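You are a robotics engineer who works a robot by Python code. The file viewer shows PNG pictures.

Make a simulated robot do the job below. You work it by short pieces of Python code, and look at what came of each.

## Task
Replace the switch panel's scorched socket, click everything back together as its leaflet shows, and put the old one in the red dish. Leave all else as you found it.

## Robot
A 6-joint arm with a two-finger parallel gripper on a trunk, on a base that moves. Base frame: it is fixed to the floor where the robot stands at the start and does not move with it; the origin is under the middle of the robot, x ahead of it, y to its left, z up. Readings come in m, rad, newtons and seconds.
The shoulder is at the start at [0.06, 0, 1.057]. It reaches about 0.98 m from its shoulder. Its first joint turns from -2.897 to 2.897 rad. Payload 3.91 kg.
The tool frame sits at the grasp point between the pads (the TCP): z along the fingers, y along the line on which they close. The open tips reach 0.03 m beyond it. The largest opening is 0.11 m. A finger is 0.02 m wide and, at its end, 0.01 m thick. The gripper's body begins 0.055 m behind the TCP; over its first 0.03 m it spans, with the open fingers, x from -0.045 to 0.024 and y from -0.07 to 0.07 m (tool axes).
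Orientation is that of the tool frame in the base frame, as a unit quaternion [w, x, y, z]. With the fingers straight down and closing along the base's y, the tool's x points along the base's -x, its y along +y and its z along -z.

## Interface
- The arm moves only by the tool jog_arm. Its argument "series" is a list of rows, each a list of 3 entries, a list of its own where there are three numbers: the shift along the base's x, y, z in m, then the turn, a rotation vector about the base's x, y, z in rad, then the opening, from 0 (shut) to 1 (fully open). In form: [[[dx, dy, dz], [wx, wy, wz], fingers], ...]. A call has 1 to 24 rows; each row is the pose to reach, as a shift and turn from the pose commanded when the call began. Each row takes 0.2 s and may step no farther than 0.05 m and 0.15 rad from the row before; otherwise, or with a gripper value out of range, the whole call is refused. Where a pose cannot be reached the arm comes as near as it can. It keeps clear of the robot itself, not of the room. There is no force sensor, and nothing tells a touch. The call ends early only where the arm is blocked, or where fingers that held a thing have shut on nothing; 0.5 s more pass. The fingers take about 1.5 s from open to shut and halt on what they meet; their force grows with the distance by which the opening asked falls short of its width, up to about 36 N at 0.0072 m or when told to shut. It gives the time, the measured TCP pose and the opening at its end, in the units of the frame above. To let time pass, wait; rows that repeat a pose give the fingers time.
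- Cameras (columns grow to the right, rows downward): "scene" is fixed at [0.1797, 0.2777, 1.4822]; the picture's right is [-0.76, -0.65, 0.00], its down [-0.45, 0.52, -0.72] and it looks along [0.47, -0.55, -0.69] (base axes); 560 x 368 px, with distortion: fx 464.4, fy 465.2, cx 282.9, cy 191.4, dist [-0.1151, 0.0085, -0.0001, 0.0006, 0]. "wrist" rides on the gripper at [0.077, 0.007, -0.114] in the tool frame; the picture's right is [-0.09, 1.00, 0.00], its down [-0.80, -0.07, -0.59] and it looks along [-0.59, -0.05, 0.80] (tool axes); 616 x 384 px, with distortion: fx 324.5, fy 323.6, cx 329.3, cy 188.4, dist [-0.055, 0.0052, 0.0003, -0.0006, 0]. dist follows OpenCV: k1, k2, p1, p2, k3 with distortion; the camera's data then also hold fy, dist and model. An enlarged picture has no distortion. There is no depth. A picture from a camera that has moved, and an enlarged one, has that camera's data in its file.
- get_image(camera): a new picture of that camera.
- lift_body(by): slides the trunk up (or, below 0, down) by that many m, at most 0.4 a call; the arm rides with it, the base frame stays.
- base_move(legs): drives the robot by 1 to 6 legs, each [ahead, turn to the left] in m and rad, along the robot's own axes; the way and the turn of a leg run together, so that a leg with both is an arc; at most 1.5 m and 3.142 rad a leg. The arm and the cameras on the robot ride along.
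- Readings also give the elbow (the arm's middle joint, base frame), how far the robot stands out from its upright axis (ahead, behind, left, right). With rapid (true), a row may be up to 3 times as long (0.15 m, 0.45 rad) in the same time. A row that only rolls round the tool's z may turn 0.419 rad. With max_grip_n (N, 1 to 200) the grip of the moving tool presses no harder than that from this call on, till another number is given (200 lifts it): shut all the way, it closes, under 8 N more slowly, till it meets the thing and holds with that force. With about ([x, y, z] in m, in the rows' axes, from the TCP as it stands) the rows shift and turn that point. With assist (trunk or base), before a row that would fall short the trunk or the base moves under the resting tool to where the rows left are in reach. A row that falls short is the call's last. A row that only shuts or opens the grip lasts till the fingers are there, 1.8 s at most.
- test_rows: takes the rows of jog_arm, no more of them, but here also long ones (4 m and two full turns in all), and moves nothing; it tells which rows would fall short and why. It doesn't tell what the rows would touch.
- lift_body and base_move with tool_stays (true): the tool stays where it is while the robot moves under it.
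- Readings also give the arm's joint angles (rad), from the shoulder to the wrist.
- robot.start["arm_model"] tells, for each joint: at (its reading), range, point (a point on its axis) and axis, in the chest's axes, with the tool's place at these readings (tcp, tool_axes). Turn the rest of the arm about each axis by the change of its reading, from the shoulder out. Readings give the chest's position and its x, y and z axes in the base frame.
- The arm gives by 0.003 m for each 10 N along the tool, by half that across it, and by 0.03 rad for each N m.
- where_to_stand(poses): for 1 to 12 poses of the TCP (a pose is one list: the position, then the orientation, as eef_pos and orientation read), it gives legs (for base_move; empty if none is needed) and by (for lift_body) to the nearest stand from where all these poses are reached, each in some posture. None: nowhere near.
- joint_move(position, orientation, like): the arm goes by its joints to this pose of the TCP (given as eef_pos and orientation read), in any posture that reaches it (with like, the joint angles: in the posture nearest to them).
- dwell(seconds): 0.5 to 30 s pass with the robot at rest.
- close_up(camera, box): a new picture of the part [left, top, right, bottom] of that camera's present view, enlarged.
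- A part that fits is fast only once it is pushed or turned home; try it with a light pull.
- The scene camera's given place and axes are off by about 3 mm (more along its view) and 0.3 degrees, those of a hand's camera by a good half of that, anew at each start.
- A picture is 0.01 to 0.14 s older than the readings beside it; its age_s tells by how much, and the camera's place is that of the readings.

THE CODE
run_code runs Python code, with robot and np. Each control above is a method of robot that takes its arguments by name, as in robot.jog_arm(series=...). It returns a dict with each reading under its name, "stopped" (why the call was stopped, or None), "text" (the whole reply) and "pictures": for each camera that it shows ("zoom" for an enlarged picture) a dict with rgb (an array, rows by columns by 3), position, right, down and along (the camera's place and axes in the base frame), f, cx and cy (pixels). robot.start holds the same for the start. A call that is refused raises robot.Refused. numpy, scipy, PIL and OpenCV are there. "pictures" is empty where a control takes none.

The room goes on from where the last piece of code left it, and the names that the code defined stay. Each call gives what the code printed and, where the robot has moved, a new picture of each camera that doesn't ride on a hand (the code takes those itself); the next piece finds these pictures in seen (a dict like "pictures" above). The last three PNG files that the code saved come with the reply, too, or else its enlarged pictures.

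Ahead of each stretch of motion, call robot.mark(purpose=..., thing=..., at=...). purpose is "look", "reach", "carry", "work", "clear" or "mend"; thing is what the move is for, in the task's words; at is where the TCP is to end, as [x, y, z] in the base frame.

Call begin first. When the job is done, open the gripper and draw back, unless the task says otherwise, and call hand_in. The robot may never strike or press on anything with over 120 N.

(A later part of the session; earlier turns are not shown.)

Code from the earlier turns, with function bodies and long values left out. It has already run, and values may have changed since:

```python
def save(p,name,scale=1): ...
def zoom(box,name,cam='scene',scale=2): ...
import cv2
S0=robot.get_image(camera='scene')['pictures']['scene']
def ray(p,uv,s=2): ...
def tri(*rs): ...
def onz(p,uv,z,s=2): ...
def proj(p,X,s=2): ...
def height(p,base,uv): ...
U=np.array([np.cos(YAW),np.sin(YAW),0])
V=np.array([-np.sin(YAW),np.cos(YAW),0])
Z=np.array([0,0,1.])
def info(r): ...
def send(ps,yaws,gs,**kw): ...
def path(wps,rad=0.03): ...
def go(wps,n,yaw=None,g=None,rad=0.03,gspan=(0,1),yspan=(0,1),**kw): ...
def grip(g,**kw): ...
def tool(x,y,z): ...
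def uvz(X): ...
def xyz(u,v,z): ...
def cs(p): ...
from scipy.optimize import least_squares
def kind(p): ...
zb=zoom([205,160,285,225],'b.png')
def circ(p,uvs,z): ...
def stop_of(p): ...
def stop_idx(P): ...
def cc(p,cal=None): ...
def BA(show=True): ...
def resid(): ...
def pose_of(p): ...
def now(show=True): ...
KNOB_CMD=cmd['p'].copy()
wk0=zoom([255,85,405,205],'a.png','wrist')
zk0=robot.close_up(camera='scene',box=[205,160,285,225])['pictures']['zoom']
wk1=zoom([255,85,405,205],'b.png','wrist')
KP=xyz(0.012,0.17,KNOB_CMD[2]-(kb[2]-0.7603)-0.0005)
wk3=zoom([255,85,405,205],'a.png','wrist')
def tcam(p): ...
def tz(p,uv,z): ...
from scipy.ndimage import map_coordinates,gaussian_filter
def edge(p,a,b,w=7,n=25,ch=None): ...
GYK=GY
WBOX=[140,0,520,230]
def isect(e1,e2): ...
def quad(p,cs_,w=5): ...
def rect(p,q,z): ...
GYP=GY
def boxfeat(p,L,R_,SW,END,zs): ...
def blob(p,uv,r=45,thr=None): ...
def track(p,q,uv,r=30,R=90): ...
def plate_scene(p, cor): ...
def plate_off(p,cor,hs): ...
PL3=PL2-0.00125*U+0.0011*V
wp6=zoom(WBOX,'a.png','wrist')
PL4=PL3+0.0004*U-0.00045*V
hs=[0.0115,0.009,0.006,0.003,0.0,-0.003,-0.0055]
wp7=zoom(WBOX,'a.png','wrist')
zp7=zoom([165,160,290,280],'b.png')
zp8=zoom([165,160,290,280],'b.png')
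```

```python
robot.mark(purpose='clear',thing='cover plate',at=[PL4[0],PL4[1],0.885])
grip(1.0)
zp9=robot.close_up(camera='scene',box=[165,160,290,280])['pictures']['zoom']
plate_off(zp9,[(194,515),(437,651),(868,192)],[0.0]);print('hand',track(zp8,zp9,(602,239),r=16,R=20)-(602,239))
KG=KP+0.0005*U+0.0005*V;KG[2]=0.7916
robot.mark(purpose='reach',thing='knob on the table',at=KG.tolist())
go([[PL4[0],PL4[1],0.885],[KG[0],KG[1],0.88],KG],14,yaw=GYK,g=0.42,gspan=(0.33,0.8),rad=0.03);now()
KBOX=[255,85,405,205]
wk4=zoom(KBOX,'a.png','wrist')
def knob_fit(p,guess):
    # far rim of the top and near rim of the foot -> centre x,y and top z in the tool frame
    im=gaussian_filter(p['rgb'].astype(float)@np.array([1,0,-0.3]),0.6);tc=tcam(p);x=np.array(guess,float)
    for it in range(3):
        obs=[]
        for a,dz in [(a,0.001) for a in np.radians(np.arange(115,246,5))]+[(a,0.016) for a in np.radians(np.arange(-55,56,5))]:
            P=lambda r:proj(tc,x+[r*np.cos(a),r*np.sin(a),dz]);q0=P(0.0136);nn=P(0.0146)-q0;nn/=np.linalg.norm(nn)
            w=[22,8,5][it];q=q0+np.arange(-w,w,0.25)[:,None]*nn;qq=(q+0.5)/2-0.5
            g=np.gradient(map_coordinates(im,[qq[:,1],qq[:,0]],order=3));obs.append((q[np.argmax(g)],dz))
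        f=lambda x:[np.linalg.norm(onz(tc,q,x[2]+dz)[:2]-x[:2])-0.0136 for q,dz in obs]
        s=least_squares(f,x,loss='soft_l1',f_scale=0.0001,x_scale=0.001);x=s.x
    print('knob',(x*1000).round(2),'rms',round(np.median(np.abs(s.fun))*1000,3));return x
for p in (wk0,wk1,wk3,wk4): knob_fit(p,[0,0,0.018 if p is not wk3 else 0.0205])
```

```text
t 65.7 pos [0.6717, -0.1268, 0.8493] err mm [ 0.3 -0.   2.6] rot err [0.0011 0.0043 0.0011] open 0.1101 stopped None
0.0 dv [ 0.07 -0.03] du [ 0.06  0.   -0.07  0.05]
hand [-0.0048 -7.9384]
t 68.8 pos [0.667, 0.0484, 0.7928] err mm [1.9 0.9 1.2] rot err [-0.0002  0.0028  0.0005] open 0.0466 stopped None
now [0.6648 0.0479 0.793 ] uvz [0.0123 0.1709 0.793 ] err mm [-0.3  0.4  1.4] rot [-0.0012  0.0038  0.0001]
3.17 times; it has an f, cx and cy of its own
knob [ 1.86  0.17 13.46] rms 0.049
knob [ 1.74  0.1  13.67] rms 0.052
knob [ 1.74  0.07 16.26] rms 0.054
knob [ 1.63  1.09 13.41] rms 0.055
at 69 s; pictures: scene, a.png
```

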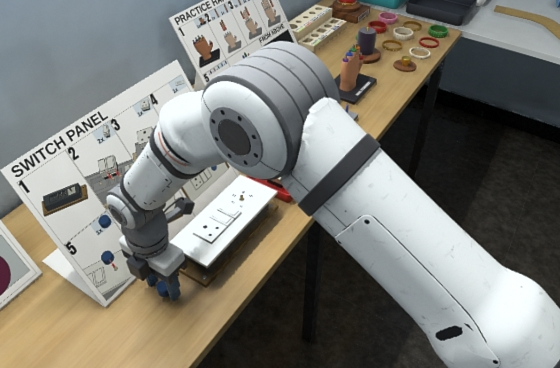

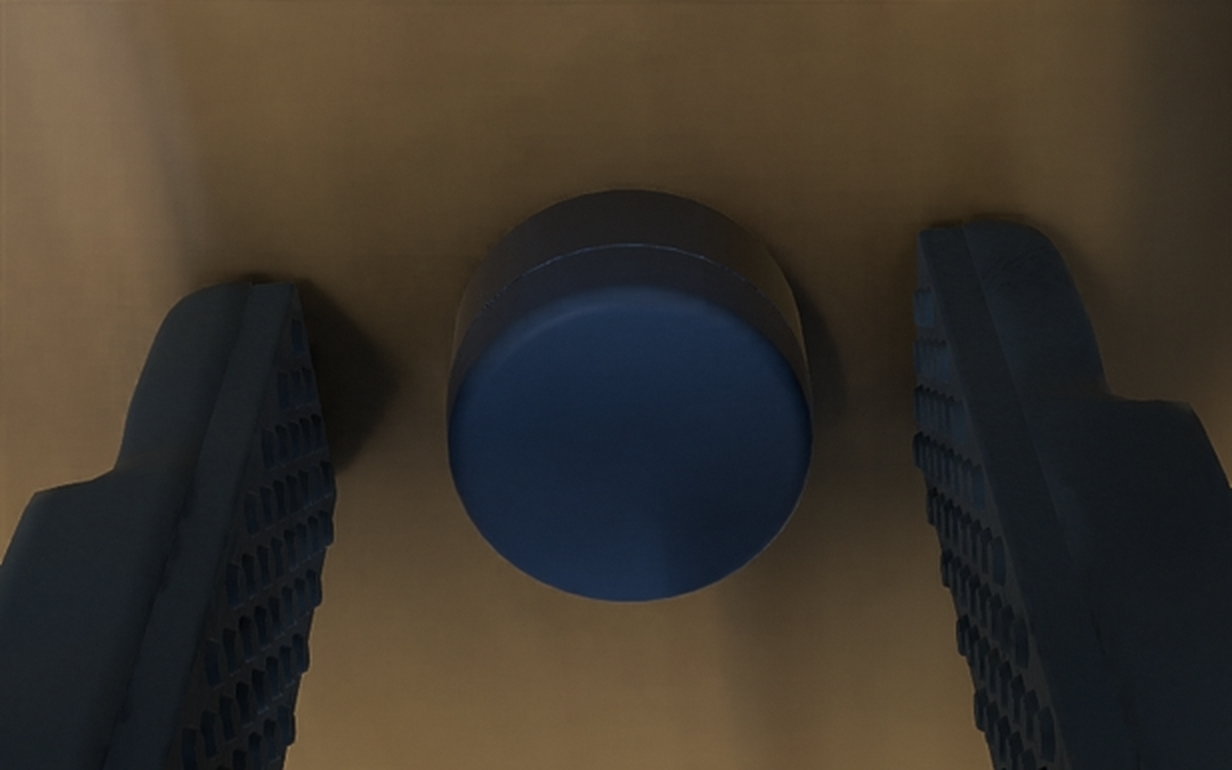

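```python
grip(0.0)
robot.mark(purpose='carry',thing='knob back onto its shaft',at=KNOB_CMD.tolist())
K2=KNOB_CMD+0.0004*U
go([[KG[0],KG[1],0.888],[K2[0],K2[1],0.888],K2+0.015*Z],14,rad=0.03);now()
wk5=zoom(KBOX,'a.png','wrist');wk5w=robot.close_up(camera='wrist',box=[200,0,460,225])['pictures']['zoom']
zk5=zoom([205,160,285,225],'b.png');save(zk0,'c.png',2)
knob_fit(wk5,[0,0,0.018])
```

```text
t 69.6 pos [0.666, 0.0474, 0.7927] err mm [ 0.9 -0.1  1.1] rot err [-0.0017  0.0041  0.0005] open 0.0267 stopped None
t 72.7 pos [0.6793, -0.1785, 0.8701] err mm [0.6 1.3 0.6] rot err [-0.0017  0.0041  0.0005] open 0.0267 stopped None
now [ 0.678  -0.1776  0.8701] uvz [-0.0068 -0.0542  0.8701] err mm [-0.7  2.2  0.6] rot [0.0021 0.0048 0.0001]
3.17 times; it has an f, cx and cy of its own
5.66 times; it has an f, cx and cy of its own
knob [ 1.27  0.11 13.55] rms 0.084
at 73 s; pictures: scene, a.png, b.png, c.png
```

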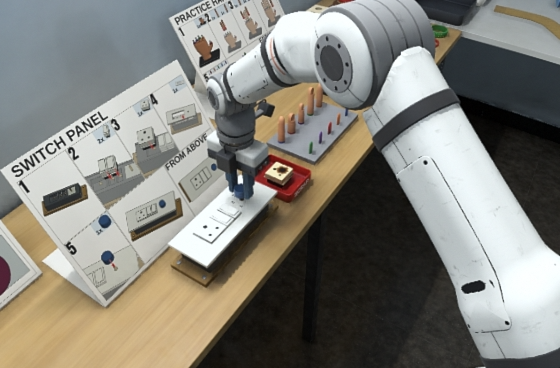

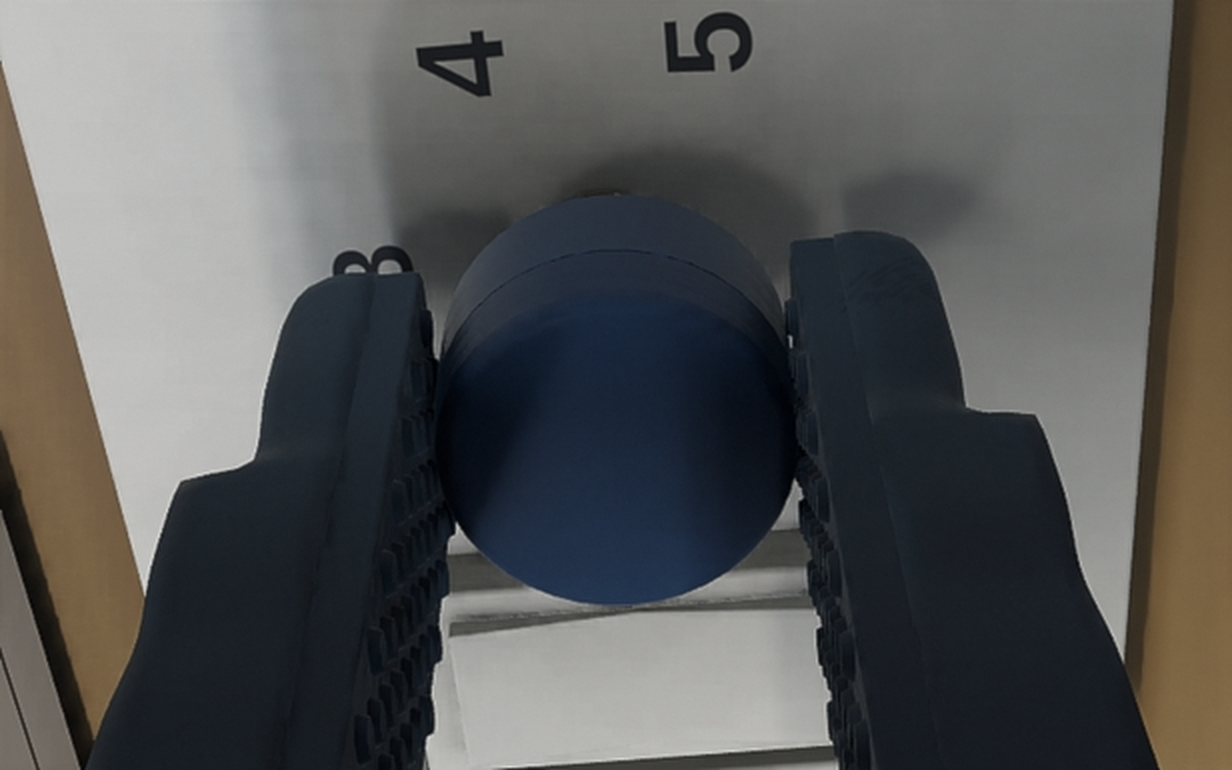

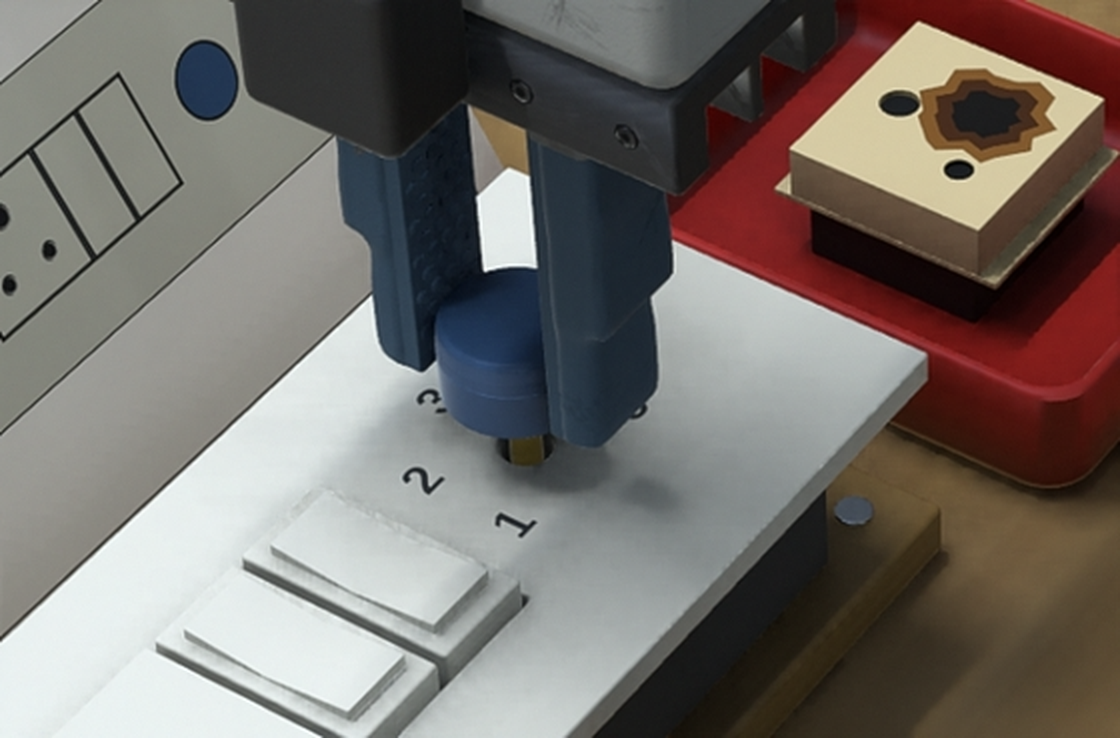

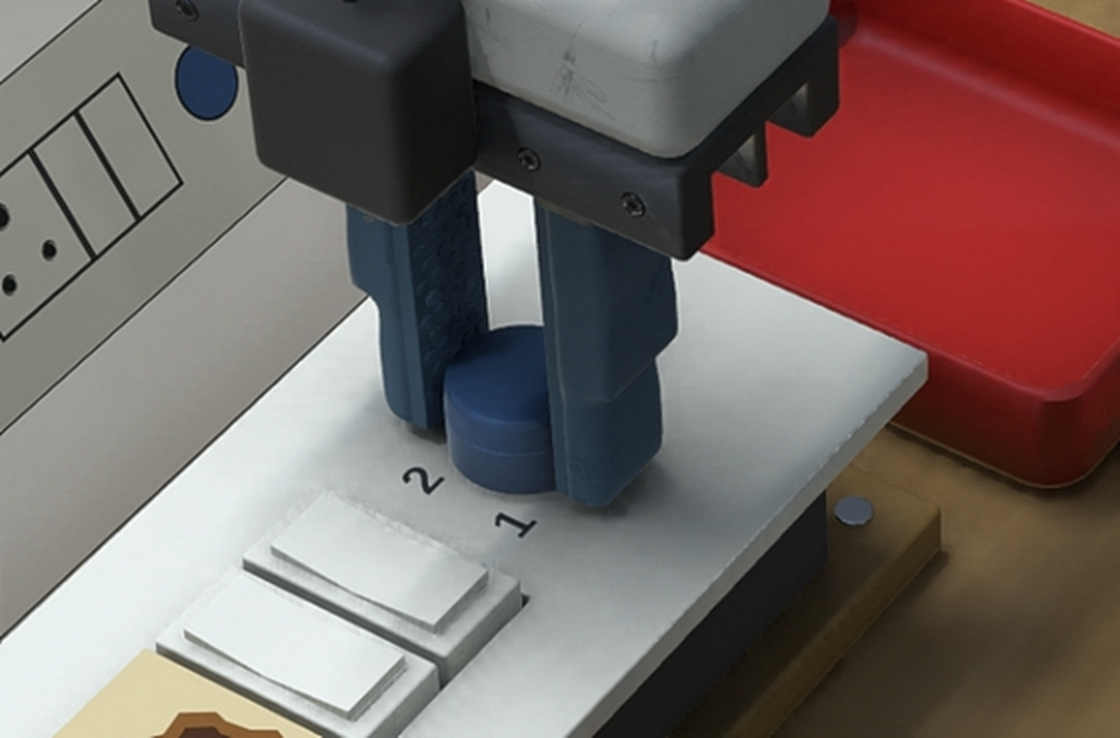

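```python
def knob_off(w,z,f4,f5,hs):
    for h in hs:
        o=[(tz(w,b,0.034+h)-tz(wk0,a,0.034))[:2]*1000 for a,b in [((460,150),f4),((728,128),f5)]]
        s=[(uvz(onz(cc(z),track(zk0,z,a,r=r,R=75),z0+h))-uvz(onz(cc(zk0),a,z0)))[:2]*1000 for a,z0,r in [((632,204),0.915,20),((610,398),0.852,30)]]
        print(h,'wrist: plate in tool x,y',np.round(o,2).tolist(),'scene: hand du,dv',np.round(s,2).tolist())
def bbox(p,uv,r=55):
    im=cv2.resize(p['rgb'].astype(np.float32).mean(2),None,fx=2,fy=2,interpolation=cv2.INTER_CUBIC)
    x,y=uv;y0=max(0,y-40);s=im[y0:y+40,x-r:x+r];m=s<(s.min()+np.median(s))/2;yy,xx=np.nonzero(m);return np.array([x-r+xx.mean(),y0+yy.mean()])
a4,a5=bbox(wk0,(460,150)),bbox(wk0,(728,128));b4,b5=bbox(wk5,(460,64)),bbox(wk5,(708,42));print(a4,a5,b4,b5)
for h in (0.014,0.015,0.016):
    print(h,[((tz(wk5,b,0.034+h)-tz(wk0,a,0.034))[:2]*1000).round(2) for a,b in [(a4,b4),(a5,b5)]])
    print('   edges',[(tz(wk5,uv,0.034+h)*1000).round(2)[1] for uv in edge(wk5,(3,70),(140,575),ch=[0,0,1])+edge(wk5,(1173,10),(1126,650),ch=[0,0,1])])
print('ref edges',[(tz(wk0,uv,0.034)*1000).round(2)[1] for uv in edge(wk0,(4,282),(114,670),ch=[0,0,1])+edge(wk0,(1228,100),(1168,760),ch=[0,0,1])])
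knob_off(wk5,zk5,(460,64),(708,42),[0.014,0.015,0.016])
```

```text
[462.533  148.2459] [727.3753 129.7492] [462.4084  61.6814] [708.1635  43.6723]
0.014 [array([ 1.7, -0.6]), array([ 1.74, -0.82])]
   edges [np.float64(-48.31), np.float64(-48.35), np.float64(46.66), np.float64(46.56)]
0.015 [array([ 1.34, -0.7 ]), array([ 1.38, -0.8 ])]
   edges [np.float64(-48.65), np.float64(-48.68), np.float64(46.9), np.float64(46.8)]
0.016 [array([ 0.98, -0.81]), array([ 1.02, -0.79])]
   edges [np.float64(-48.98), np.float64(-49.01), np.float64(47.15), np.float64(47.04)]
ref edges [np.float64(-48.11), np.float64(-48.21), np.float64(47.9), np.float64(47.65)]
0.014 wrist: plate in tool x,y [[1.65, -0.61], [1.74, -0.88]] scene: hand du,dv [[0.85, -0.36], [0.52, -0.18]]
0.015 wrist: plate in tool x,y [[1.29, -0.71], [1.38, -0.86]] scene: hand du,dv [[0.15, 0.55], [-0.14, 0.66]]
0.016 wrist: plate in tool x,y [[0.93, -0.82], [1.02, -0.85]] scene: hand du,dv [[-0.54, 1.46], [-0.79, 1.49]]
at 73 s; pictures: none, as the robot has not moved
```

```python
K3=K2+0.0006*U-0.0015*V;K3[2]=0.8538
go([K3+0.012*Z],2);now()
wk6=zoom(KBOX,'a.png','wrist');zk6=zoom([205,160,285,225],'b.png')
b4,b5=bbox(wk6,(465,90)),bbox(wk6,(718,68));b4,b5=bbox(wk6,tuple(b4.astype(int))),bbox(wk6,tuple(b5.astype(int)));print(b4,b5)
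knob_off(wk6,zk6,b4-a4+(460,150),b5-a5+(728,128),[0.011,0.012,0.013])
```

```text
t 73.5 pos [0.6795, -0.181, 0.8663] err mm [0.  0.2 0.5] rot err [-0.0017  0.0041  0.0005] open 0.0267 stopped None
now [ 0.6792 -0.1805  0.8665] uvz [-0.006  -0.0573  0.8665] err mm [-0.2  0.6  0.7] rot [-0.0008  0.003   0.0018]
3.17 times; it has an f, cx and cy of its own
5.66 times; it has an f, cx and cy of its own
[470.2117 102.9574] [719.3773  84.9164]
0.011 wrist: plate in tool x,y [[-0.68, -0.11], [-0.63, -0.17]] scene: hand du,dv [[0.47, -1.3], [0.36, -1.3]]
0.012 wrist: plate in tool x,y [[-1.06, -0.21], [-1.01, -0.15]] scene: hand du,dv [[-0.22, -0.4], [-0.3, -0.46]]
0.013 wrist: plate in tool x,y [[-1.44, -0.32], [-1.39, -0.13]] scene: hand du,dv [[-0.92, 0.51], [-0.95, 0.37]]
at 74 s; pictures: scene, a.png, b.png
```

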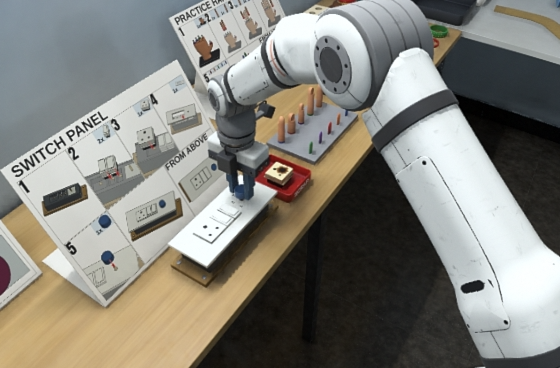

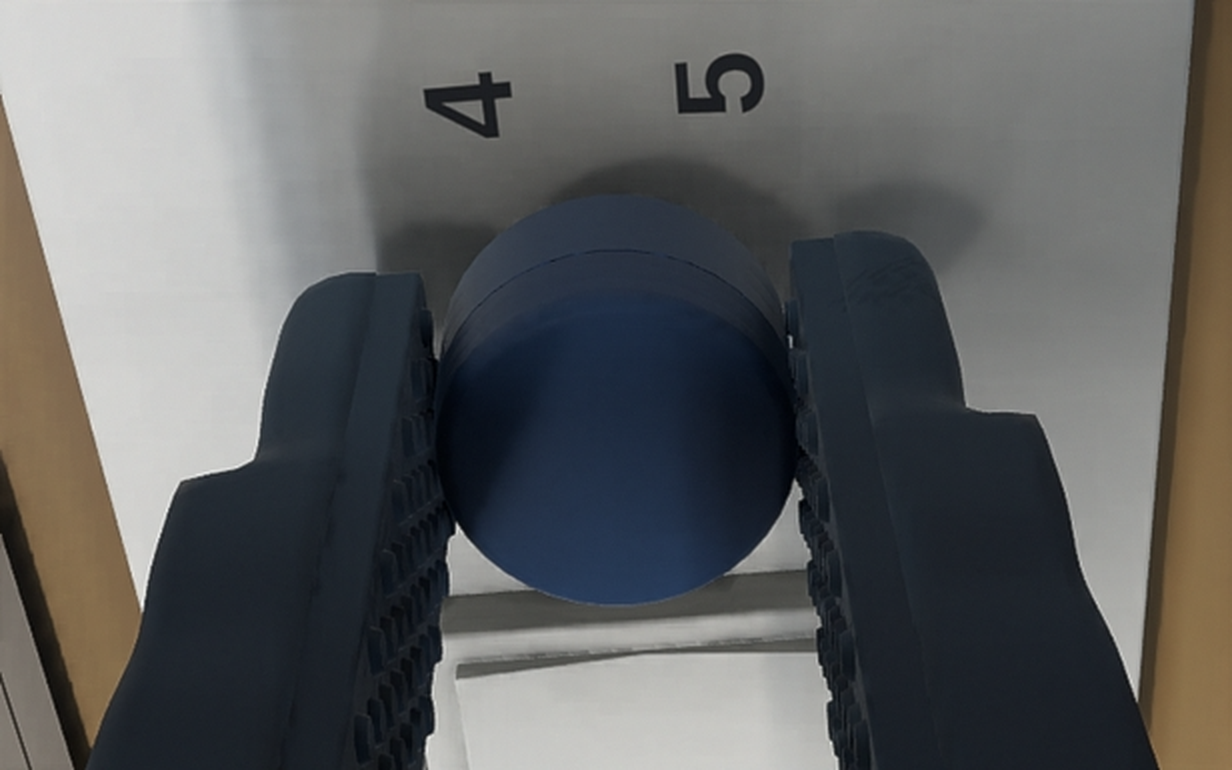

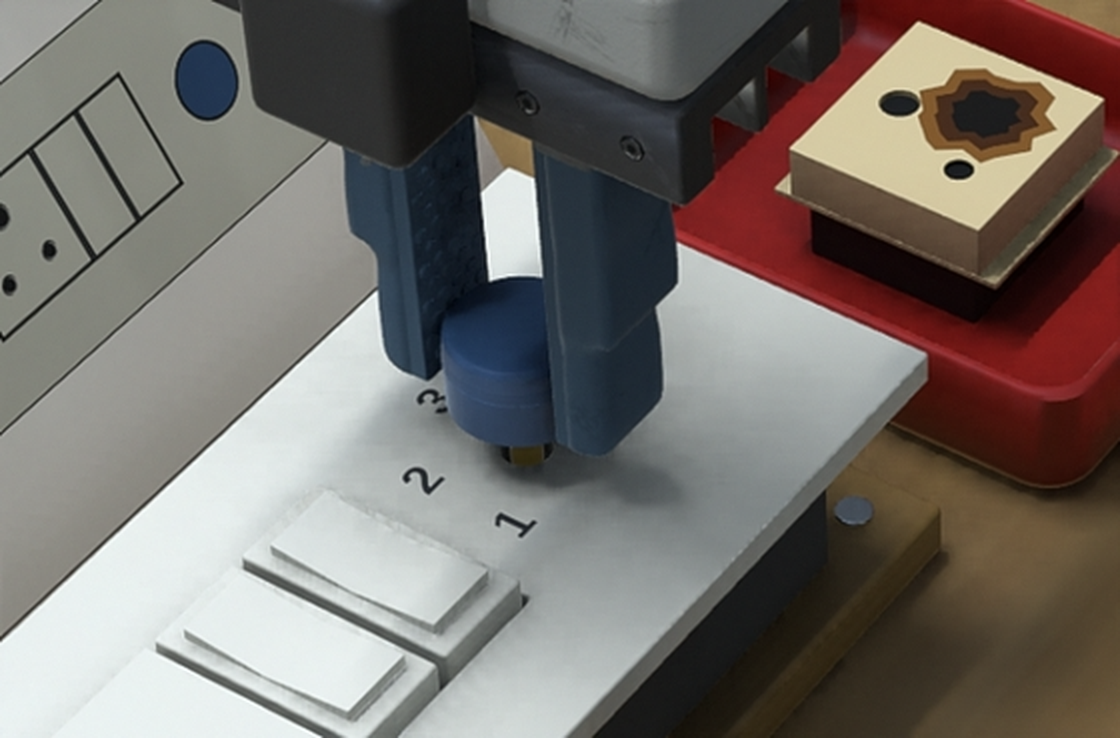

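```python
K4=K3+0.0001*U+0.0002*V;K4[2]=0.854
robot.mark(purpose='work',thing='knob: press it home on its shaft',at=K4.tolist())
hs=[0.0105,0.008,0.005,0.002,-0.001,-0.003,-0.005]
send([K4+h*Z for h in hs],[GYK]*len(hs),[0]*len(hs));now()
wk7=zoom(KBOX,'a.png','wrist');zk7=zoom([205,160,285,225],'b.png')
b4,b5=bbox(wk7,(460,155)),bbox(wk7,(728,135));print(b4,b5)
knob_off(wk7,zk7,b4-a4+(460,150),b5-a5+(728,128),[0.0,0.001])
knob_fit(wk7,[0,0,0.018]);print('knob foot in scene',track(zk0,zk7,(485,478),r=26,R=20)-(485,478))
```

```text
t 75.1 pos [0.6793, -0.1794, 0.8549] err mm [-0.3  1.6  5.9] rot err [-0.0002  0.0028  0.0005] open 0.0267 stopped None
now [ 0.6788 -0.1792  0.8549] uvz [-0.0062 -0.0559  0.8549] err mm [-0.7  1.8  5.9] rot [0.0014 0.004  0.0007]
3.17 times; it has an f, cx and cy of its own
5.66 times; it has an f, cx and cy of its own
[463.8616 155.8627] [728.4502 137.0172]
0.0 wrist: plate in tool x,y [[-0.62, 0.02], [-0.59, 0.05]] scene: hand du,dv [[-0.01, -0.24], [-0.02, -0.28]]
0.001 wrist: plate in tool x,y [[-1.03, -0.09], [-0.99, 0.08]] scene: hand du,dv [[-0.69, 0.65], [-0.66, 0.54]]
knob [ 1.29  0.12 13.4 ] rms 0.047
knob foot in scene [ 0.0657 -0.0241]
at 75 s; pictures: scene, a.png, b.png
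```

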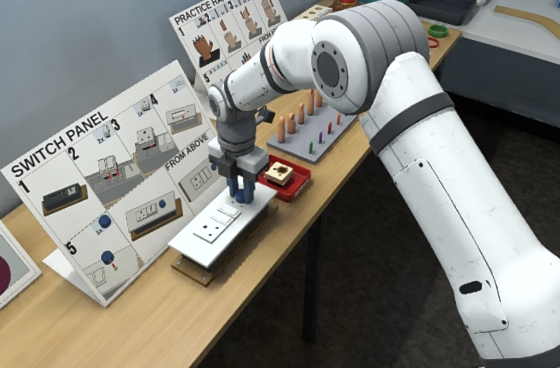

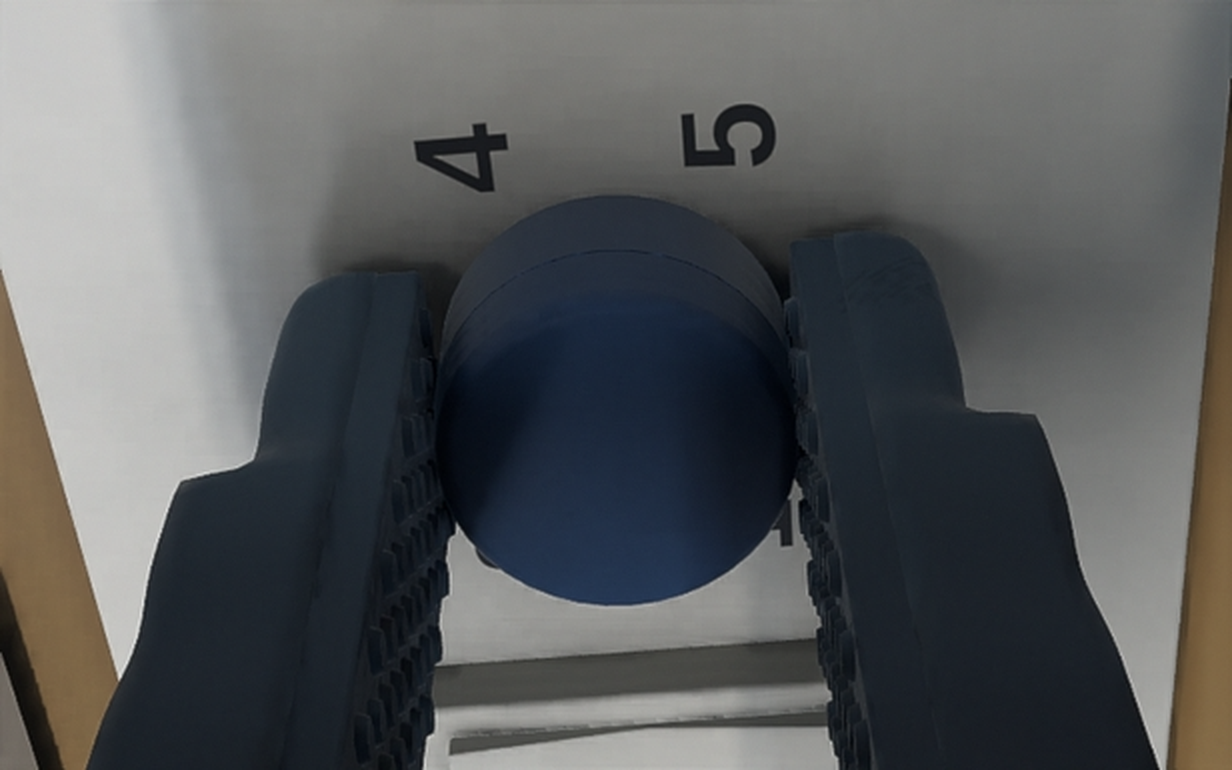

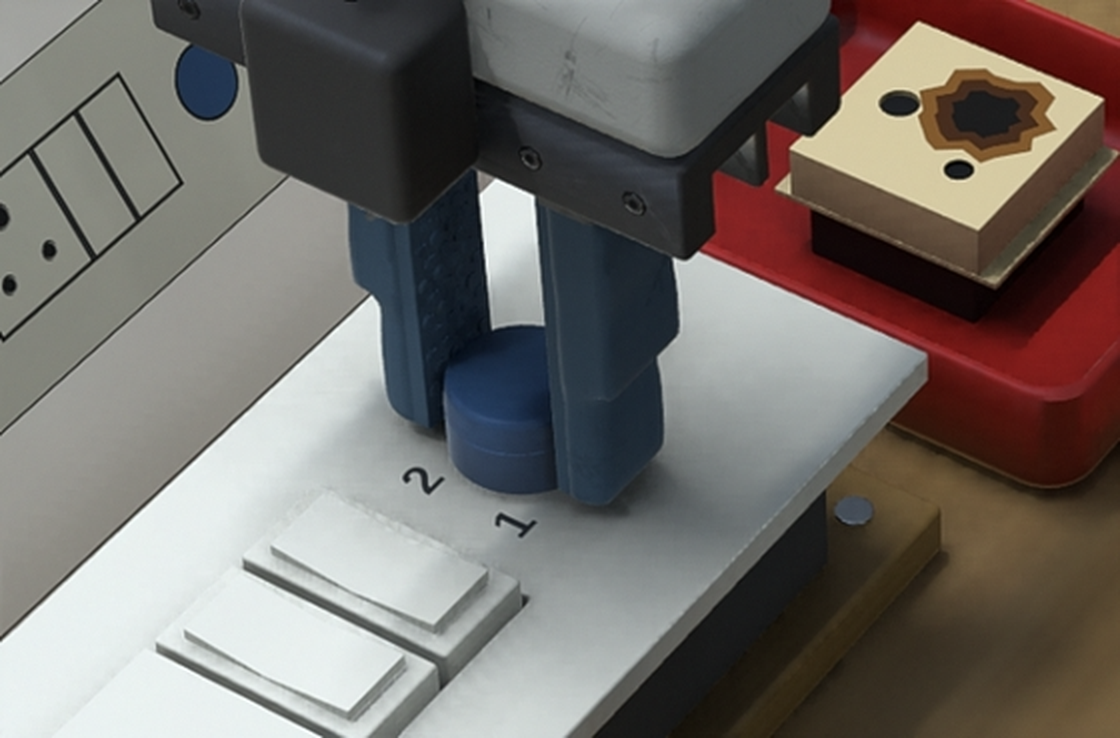

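```python
robot.mark(purpose='work',thing='knob: light pull to check the fit',at=[K4[0],K4[1],0.8553])
go([[K4[0],K4[1],0.8553]],3);now()
zk8=zoom([205,160,285,225],'b.png')
print('knob foot',track(zk0,zk8,(485,478),r=26,R=20)-(485,478),'hand',track(zk7,zk8,(633,203),r=20,R=20)-(633,203))
```

```text
t 75.9 pos [0.6793, -0.1795, 0.8549] err mm [-0.3  1.5 -0.4] rot err [-0.0004  0.0056  0.0005] open 0.0267 stopped None
now [ 0.6793 -0.1804  0.8553] uvz [-0.0059 -0.0571  0.8553] err mm [-0.2  0.6  0. ] rot [0.0026 0.0052 0.001 ]
5.66 times; it has an f, cx and cy of its own
knob foot [ 0.1288 -0.0552] hand [-0.3045 -1.8732]
at 76 s; pictures: scene, b.png
```

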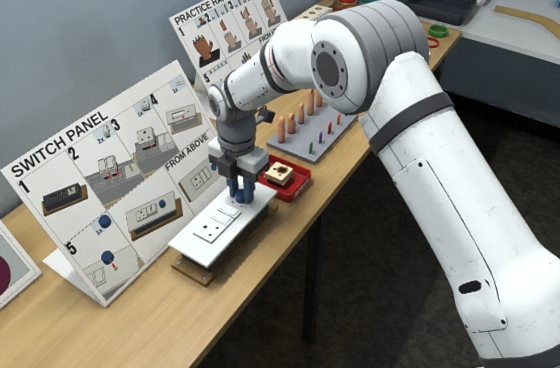

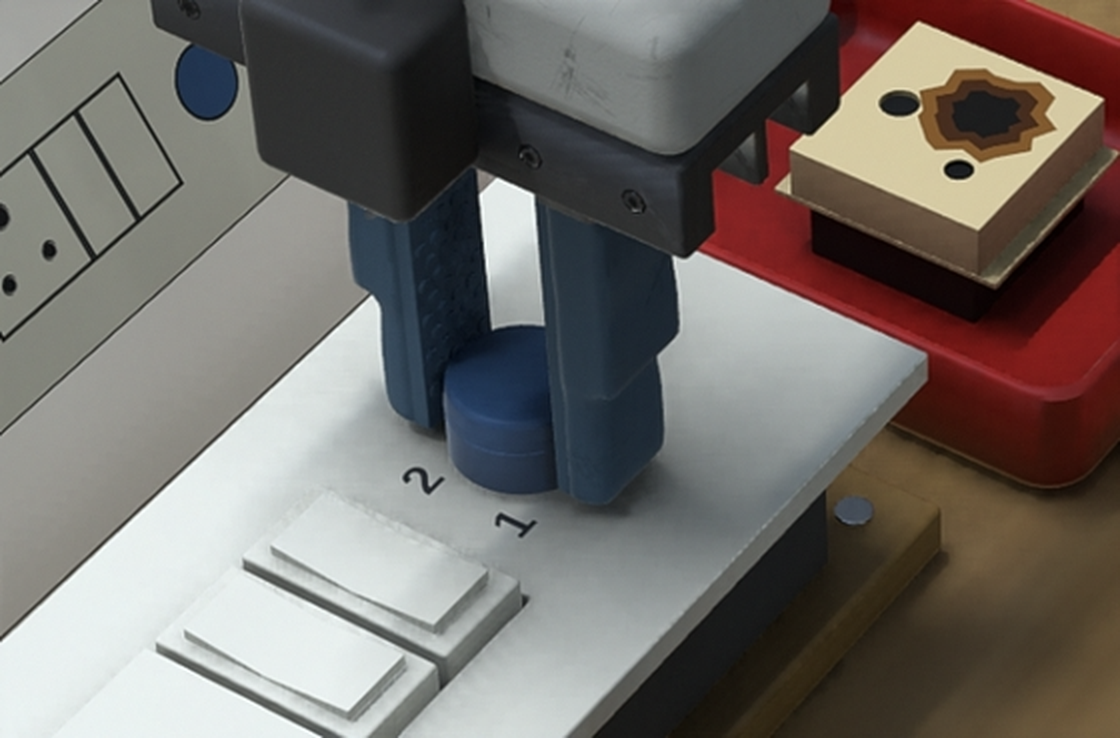

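```python
END=np.array([0.60,-0.20,0.98])
robot.mark(purpose='clear',thing='knob and the finished switch panel',at=END.tolist())
grip(0.45);now()
zk9=zoom([205,160,285,225],'b.png')
print('knob foot',track(zb,zk9,(500,478),r=30,R=20)-(500,478),'hand',track(zk8,zk9,(633,201),r=20,R=25)-(633,201))
```

```text
t 76.7 pos [0.6812, -0.1814, 0.8571] err mm [ 1.6 -0.4  1.8] rot err [-0.0004  0.0056  0.0005] open 0.0499 stopped None
now [ 0.6793 -0.1805  0.8558] uvz [-0.0059 -0.0572  0.8558] err mm [-0.3  0.5  0.5] rot [0.0014 0.0066 0.0021]
5.66 times; it has an f, cx and cy of its own
knob foot [-0.0151 -0.004 ] hand [ -0.6659 -13.0502]
at 77 s; pictures: scene, b.png
```

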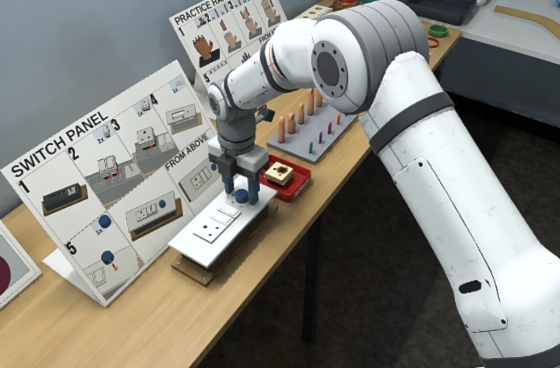

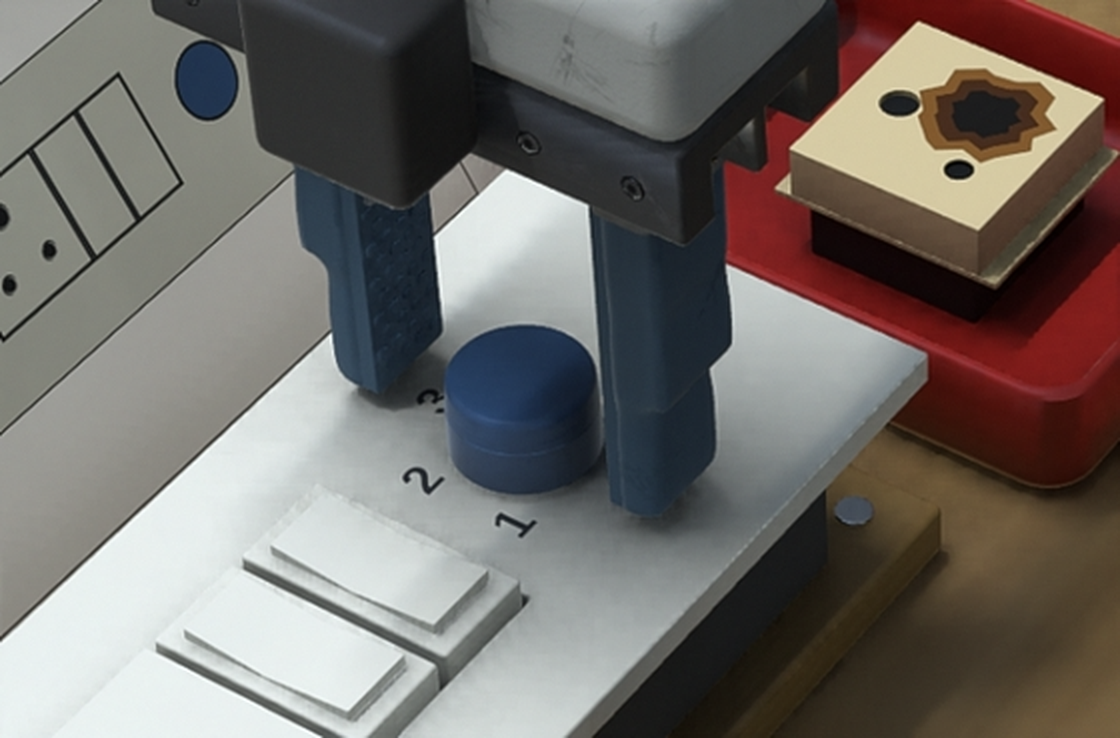

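```python
END=np.array([0.56,-0.24,0.99])
robot.mark(purpose='clear',thing='finished switch panel',at=END.tolist())
go([[K4[0],K4[1],0.94],END],10,g=1.0,gspan=(0.2,0.9),rad=0.05)
f1=zoom([160,150,320,290],'a.png')
S1=robot.get_image(camera='scene')['pictures']['scene']
save(np.concatenate([S0['rgb'],S1['rgb']],0),'b.png',1.6)
zpA=robot.close_up(camera='scene',box=[165,160,290,280])['pictures']['zoom'];plate_off(zpA,[(194,515),(437,651),(868,192)],[0.0])
```

```text
t 79.2 pos [0.5606, -0.2399, 0.9903] err mm [0.6 0.1 0.3] rot err [-0.0011 -0.0043  0.0005] open 0.1099 stopped None
2.61 times; it has an f, cx and cy of its own
0.0 dv [ 0.06 -0.02] du [0.06 0.02 0.26 0.05]
at 79 s; pictures: scene, a.png, b.png
```

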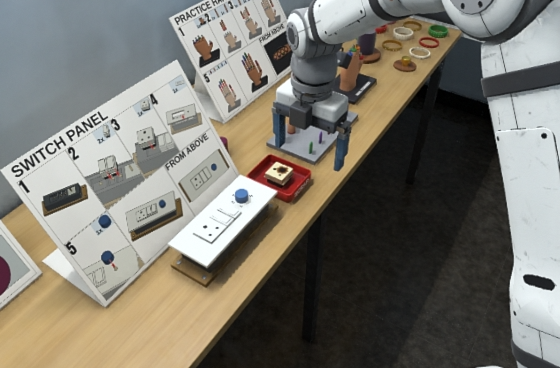

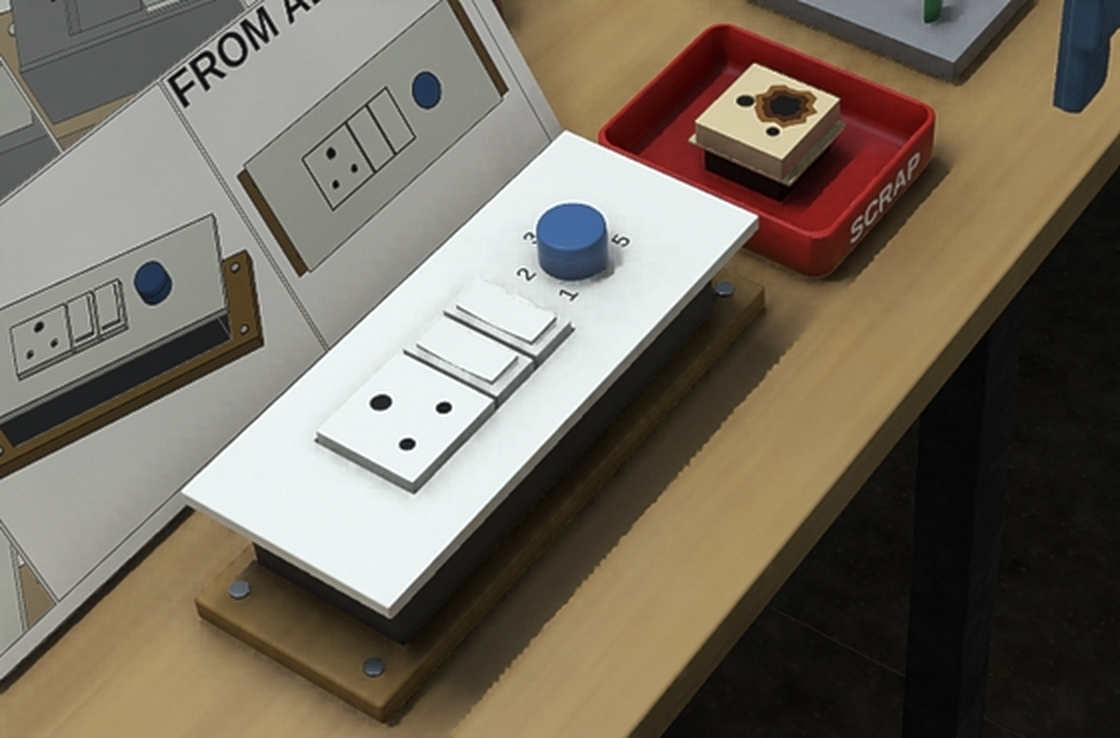

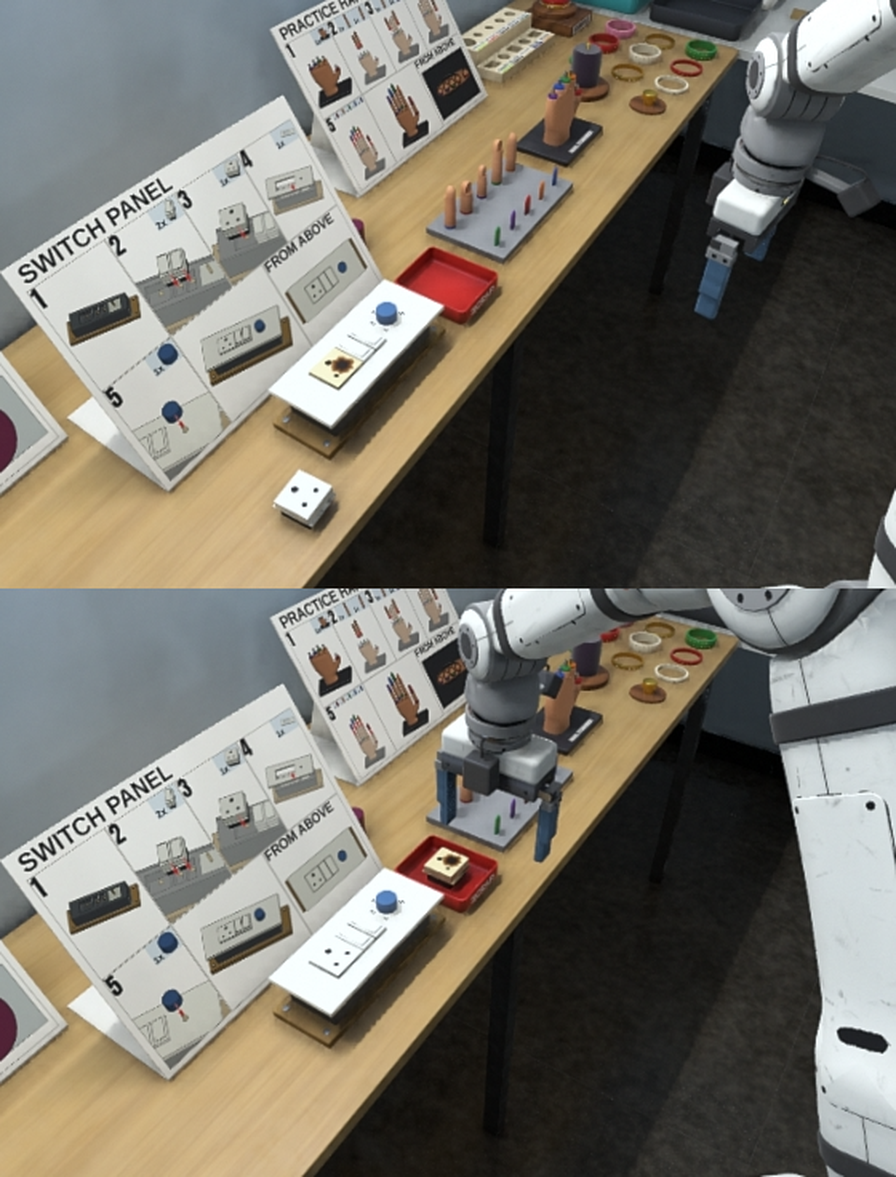

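Request:
hand_in()

```text
Handed in.
```

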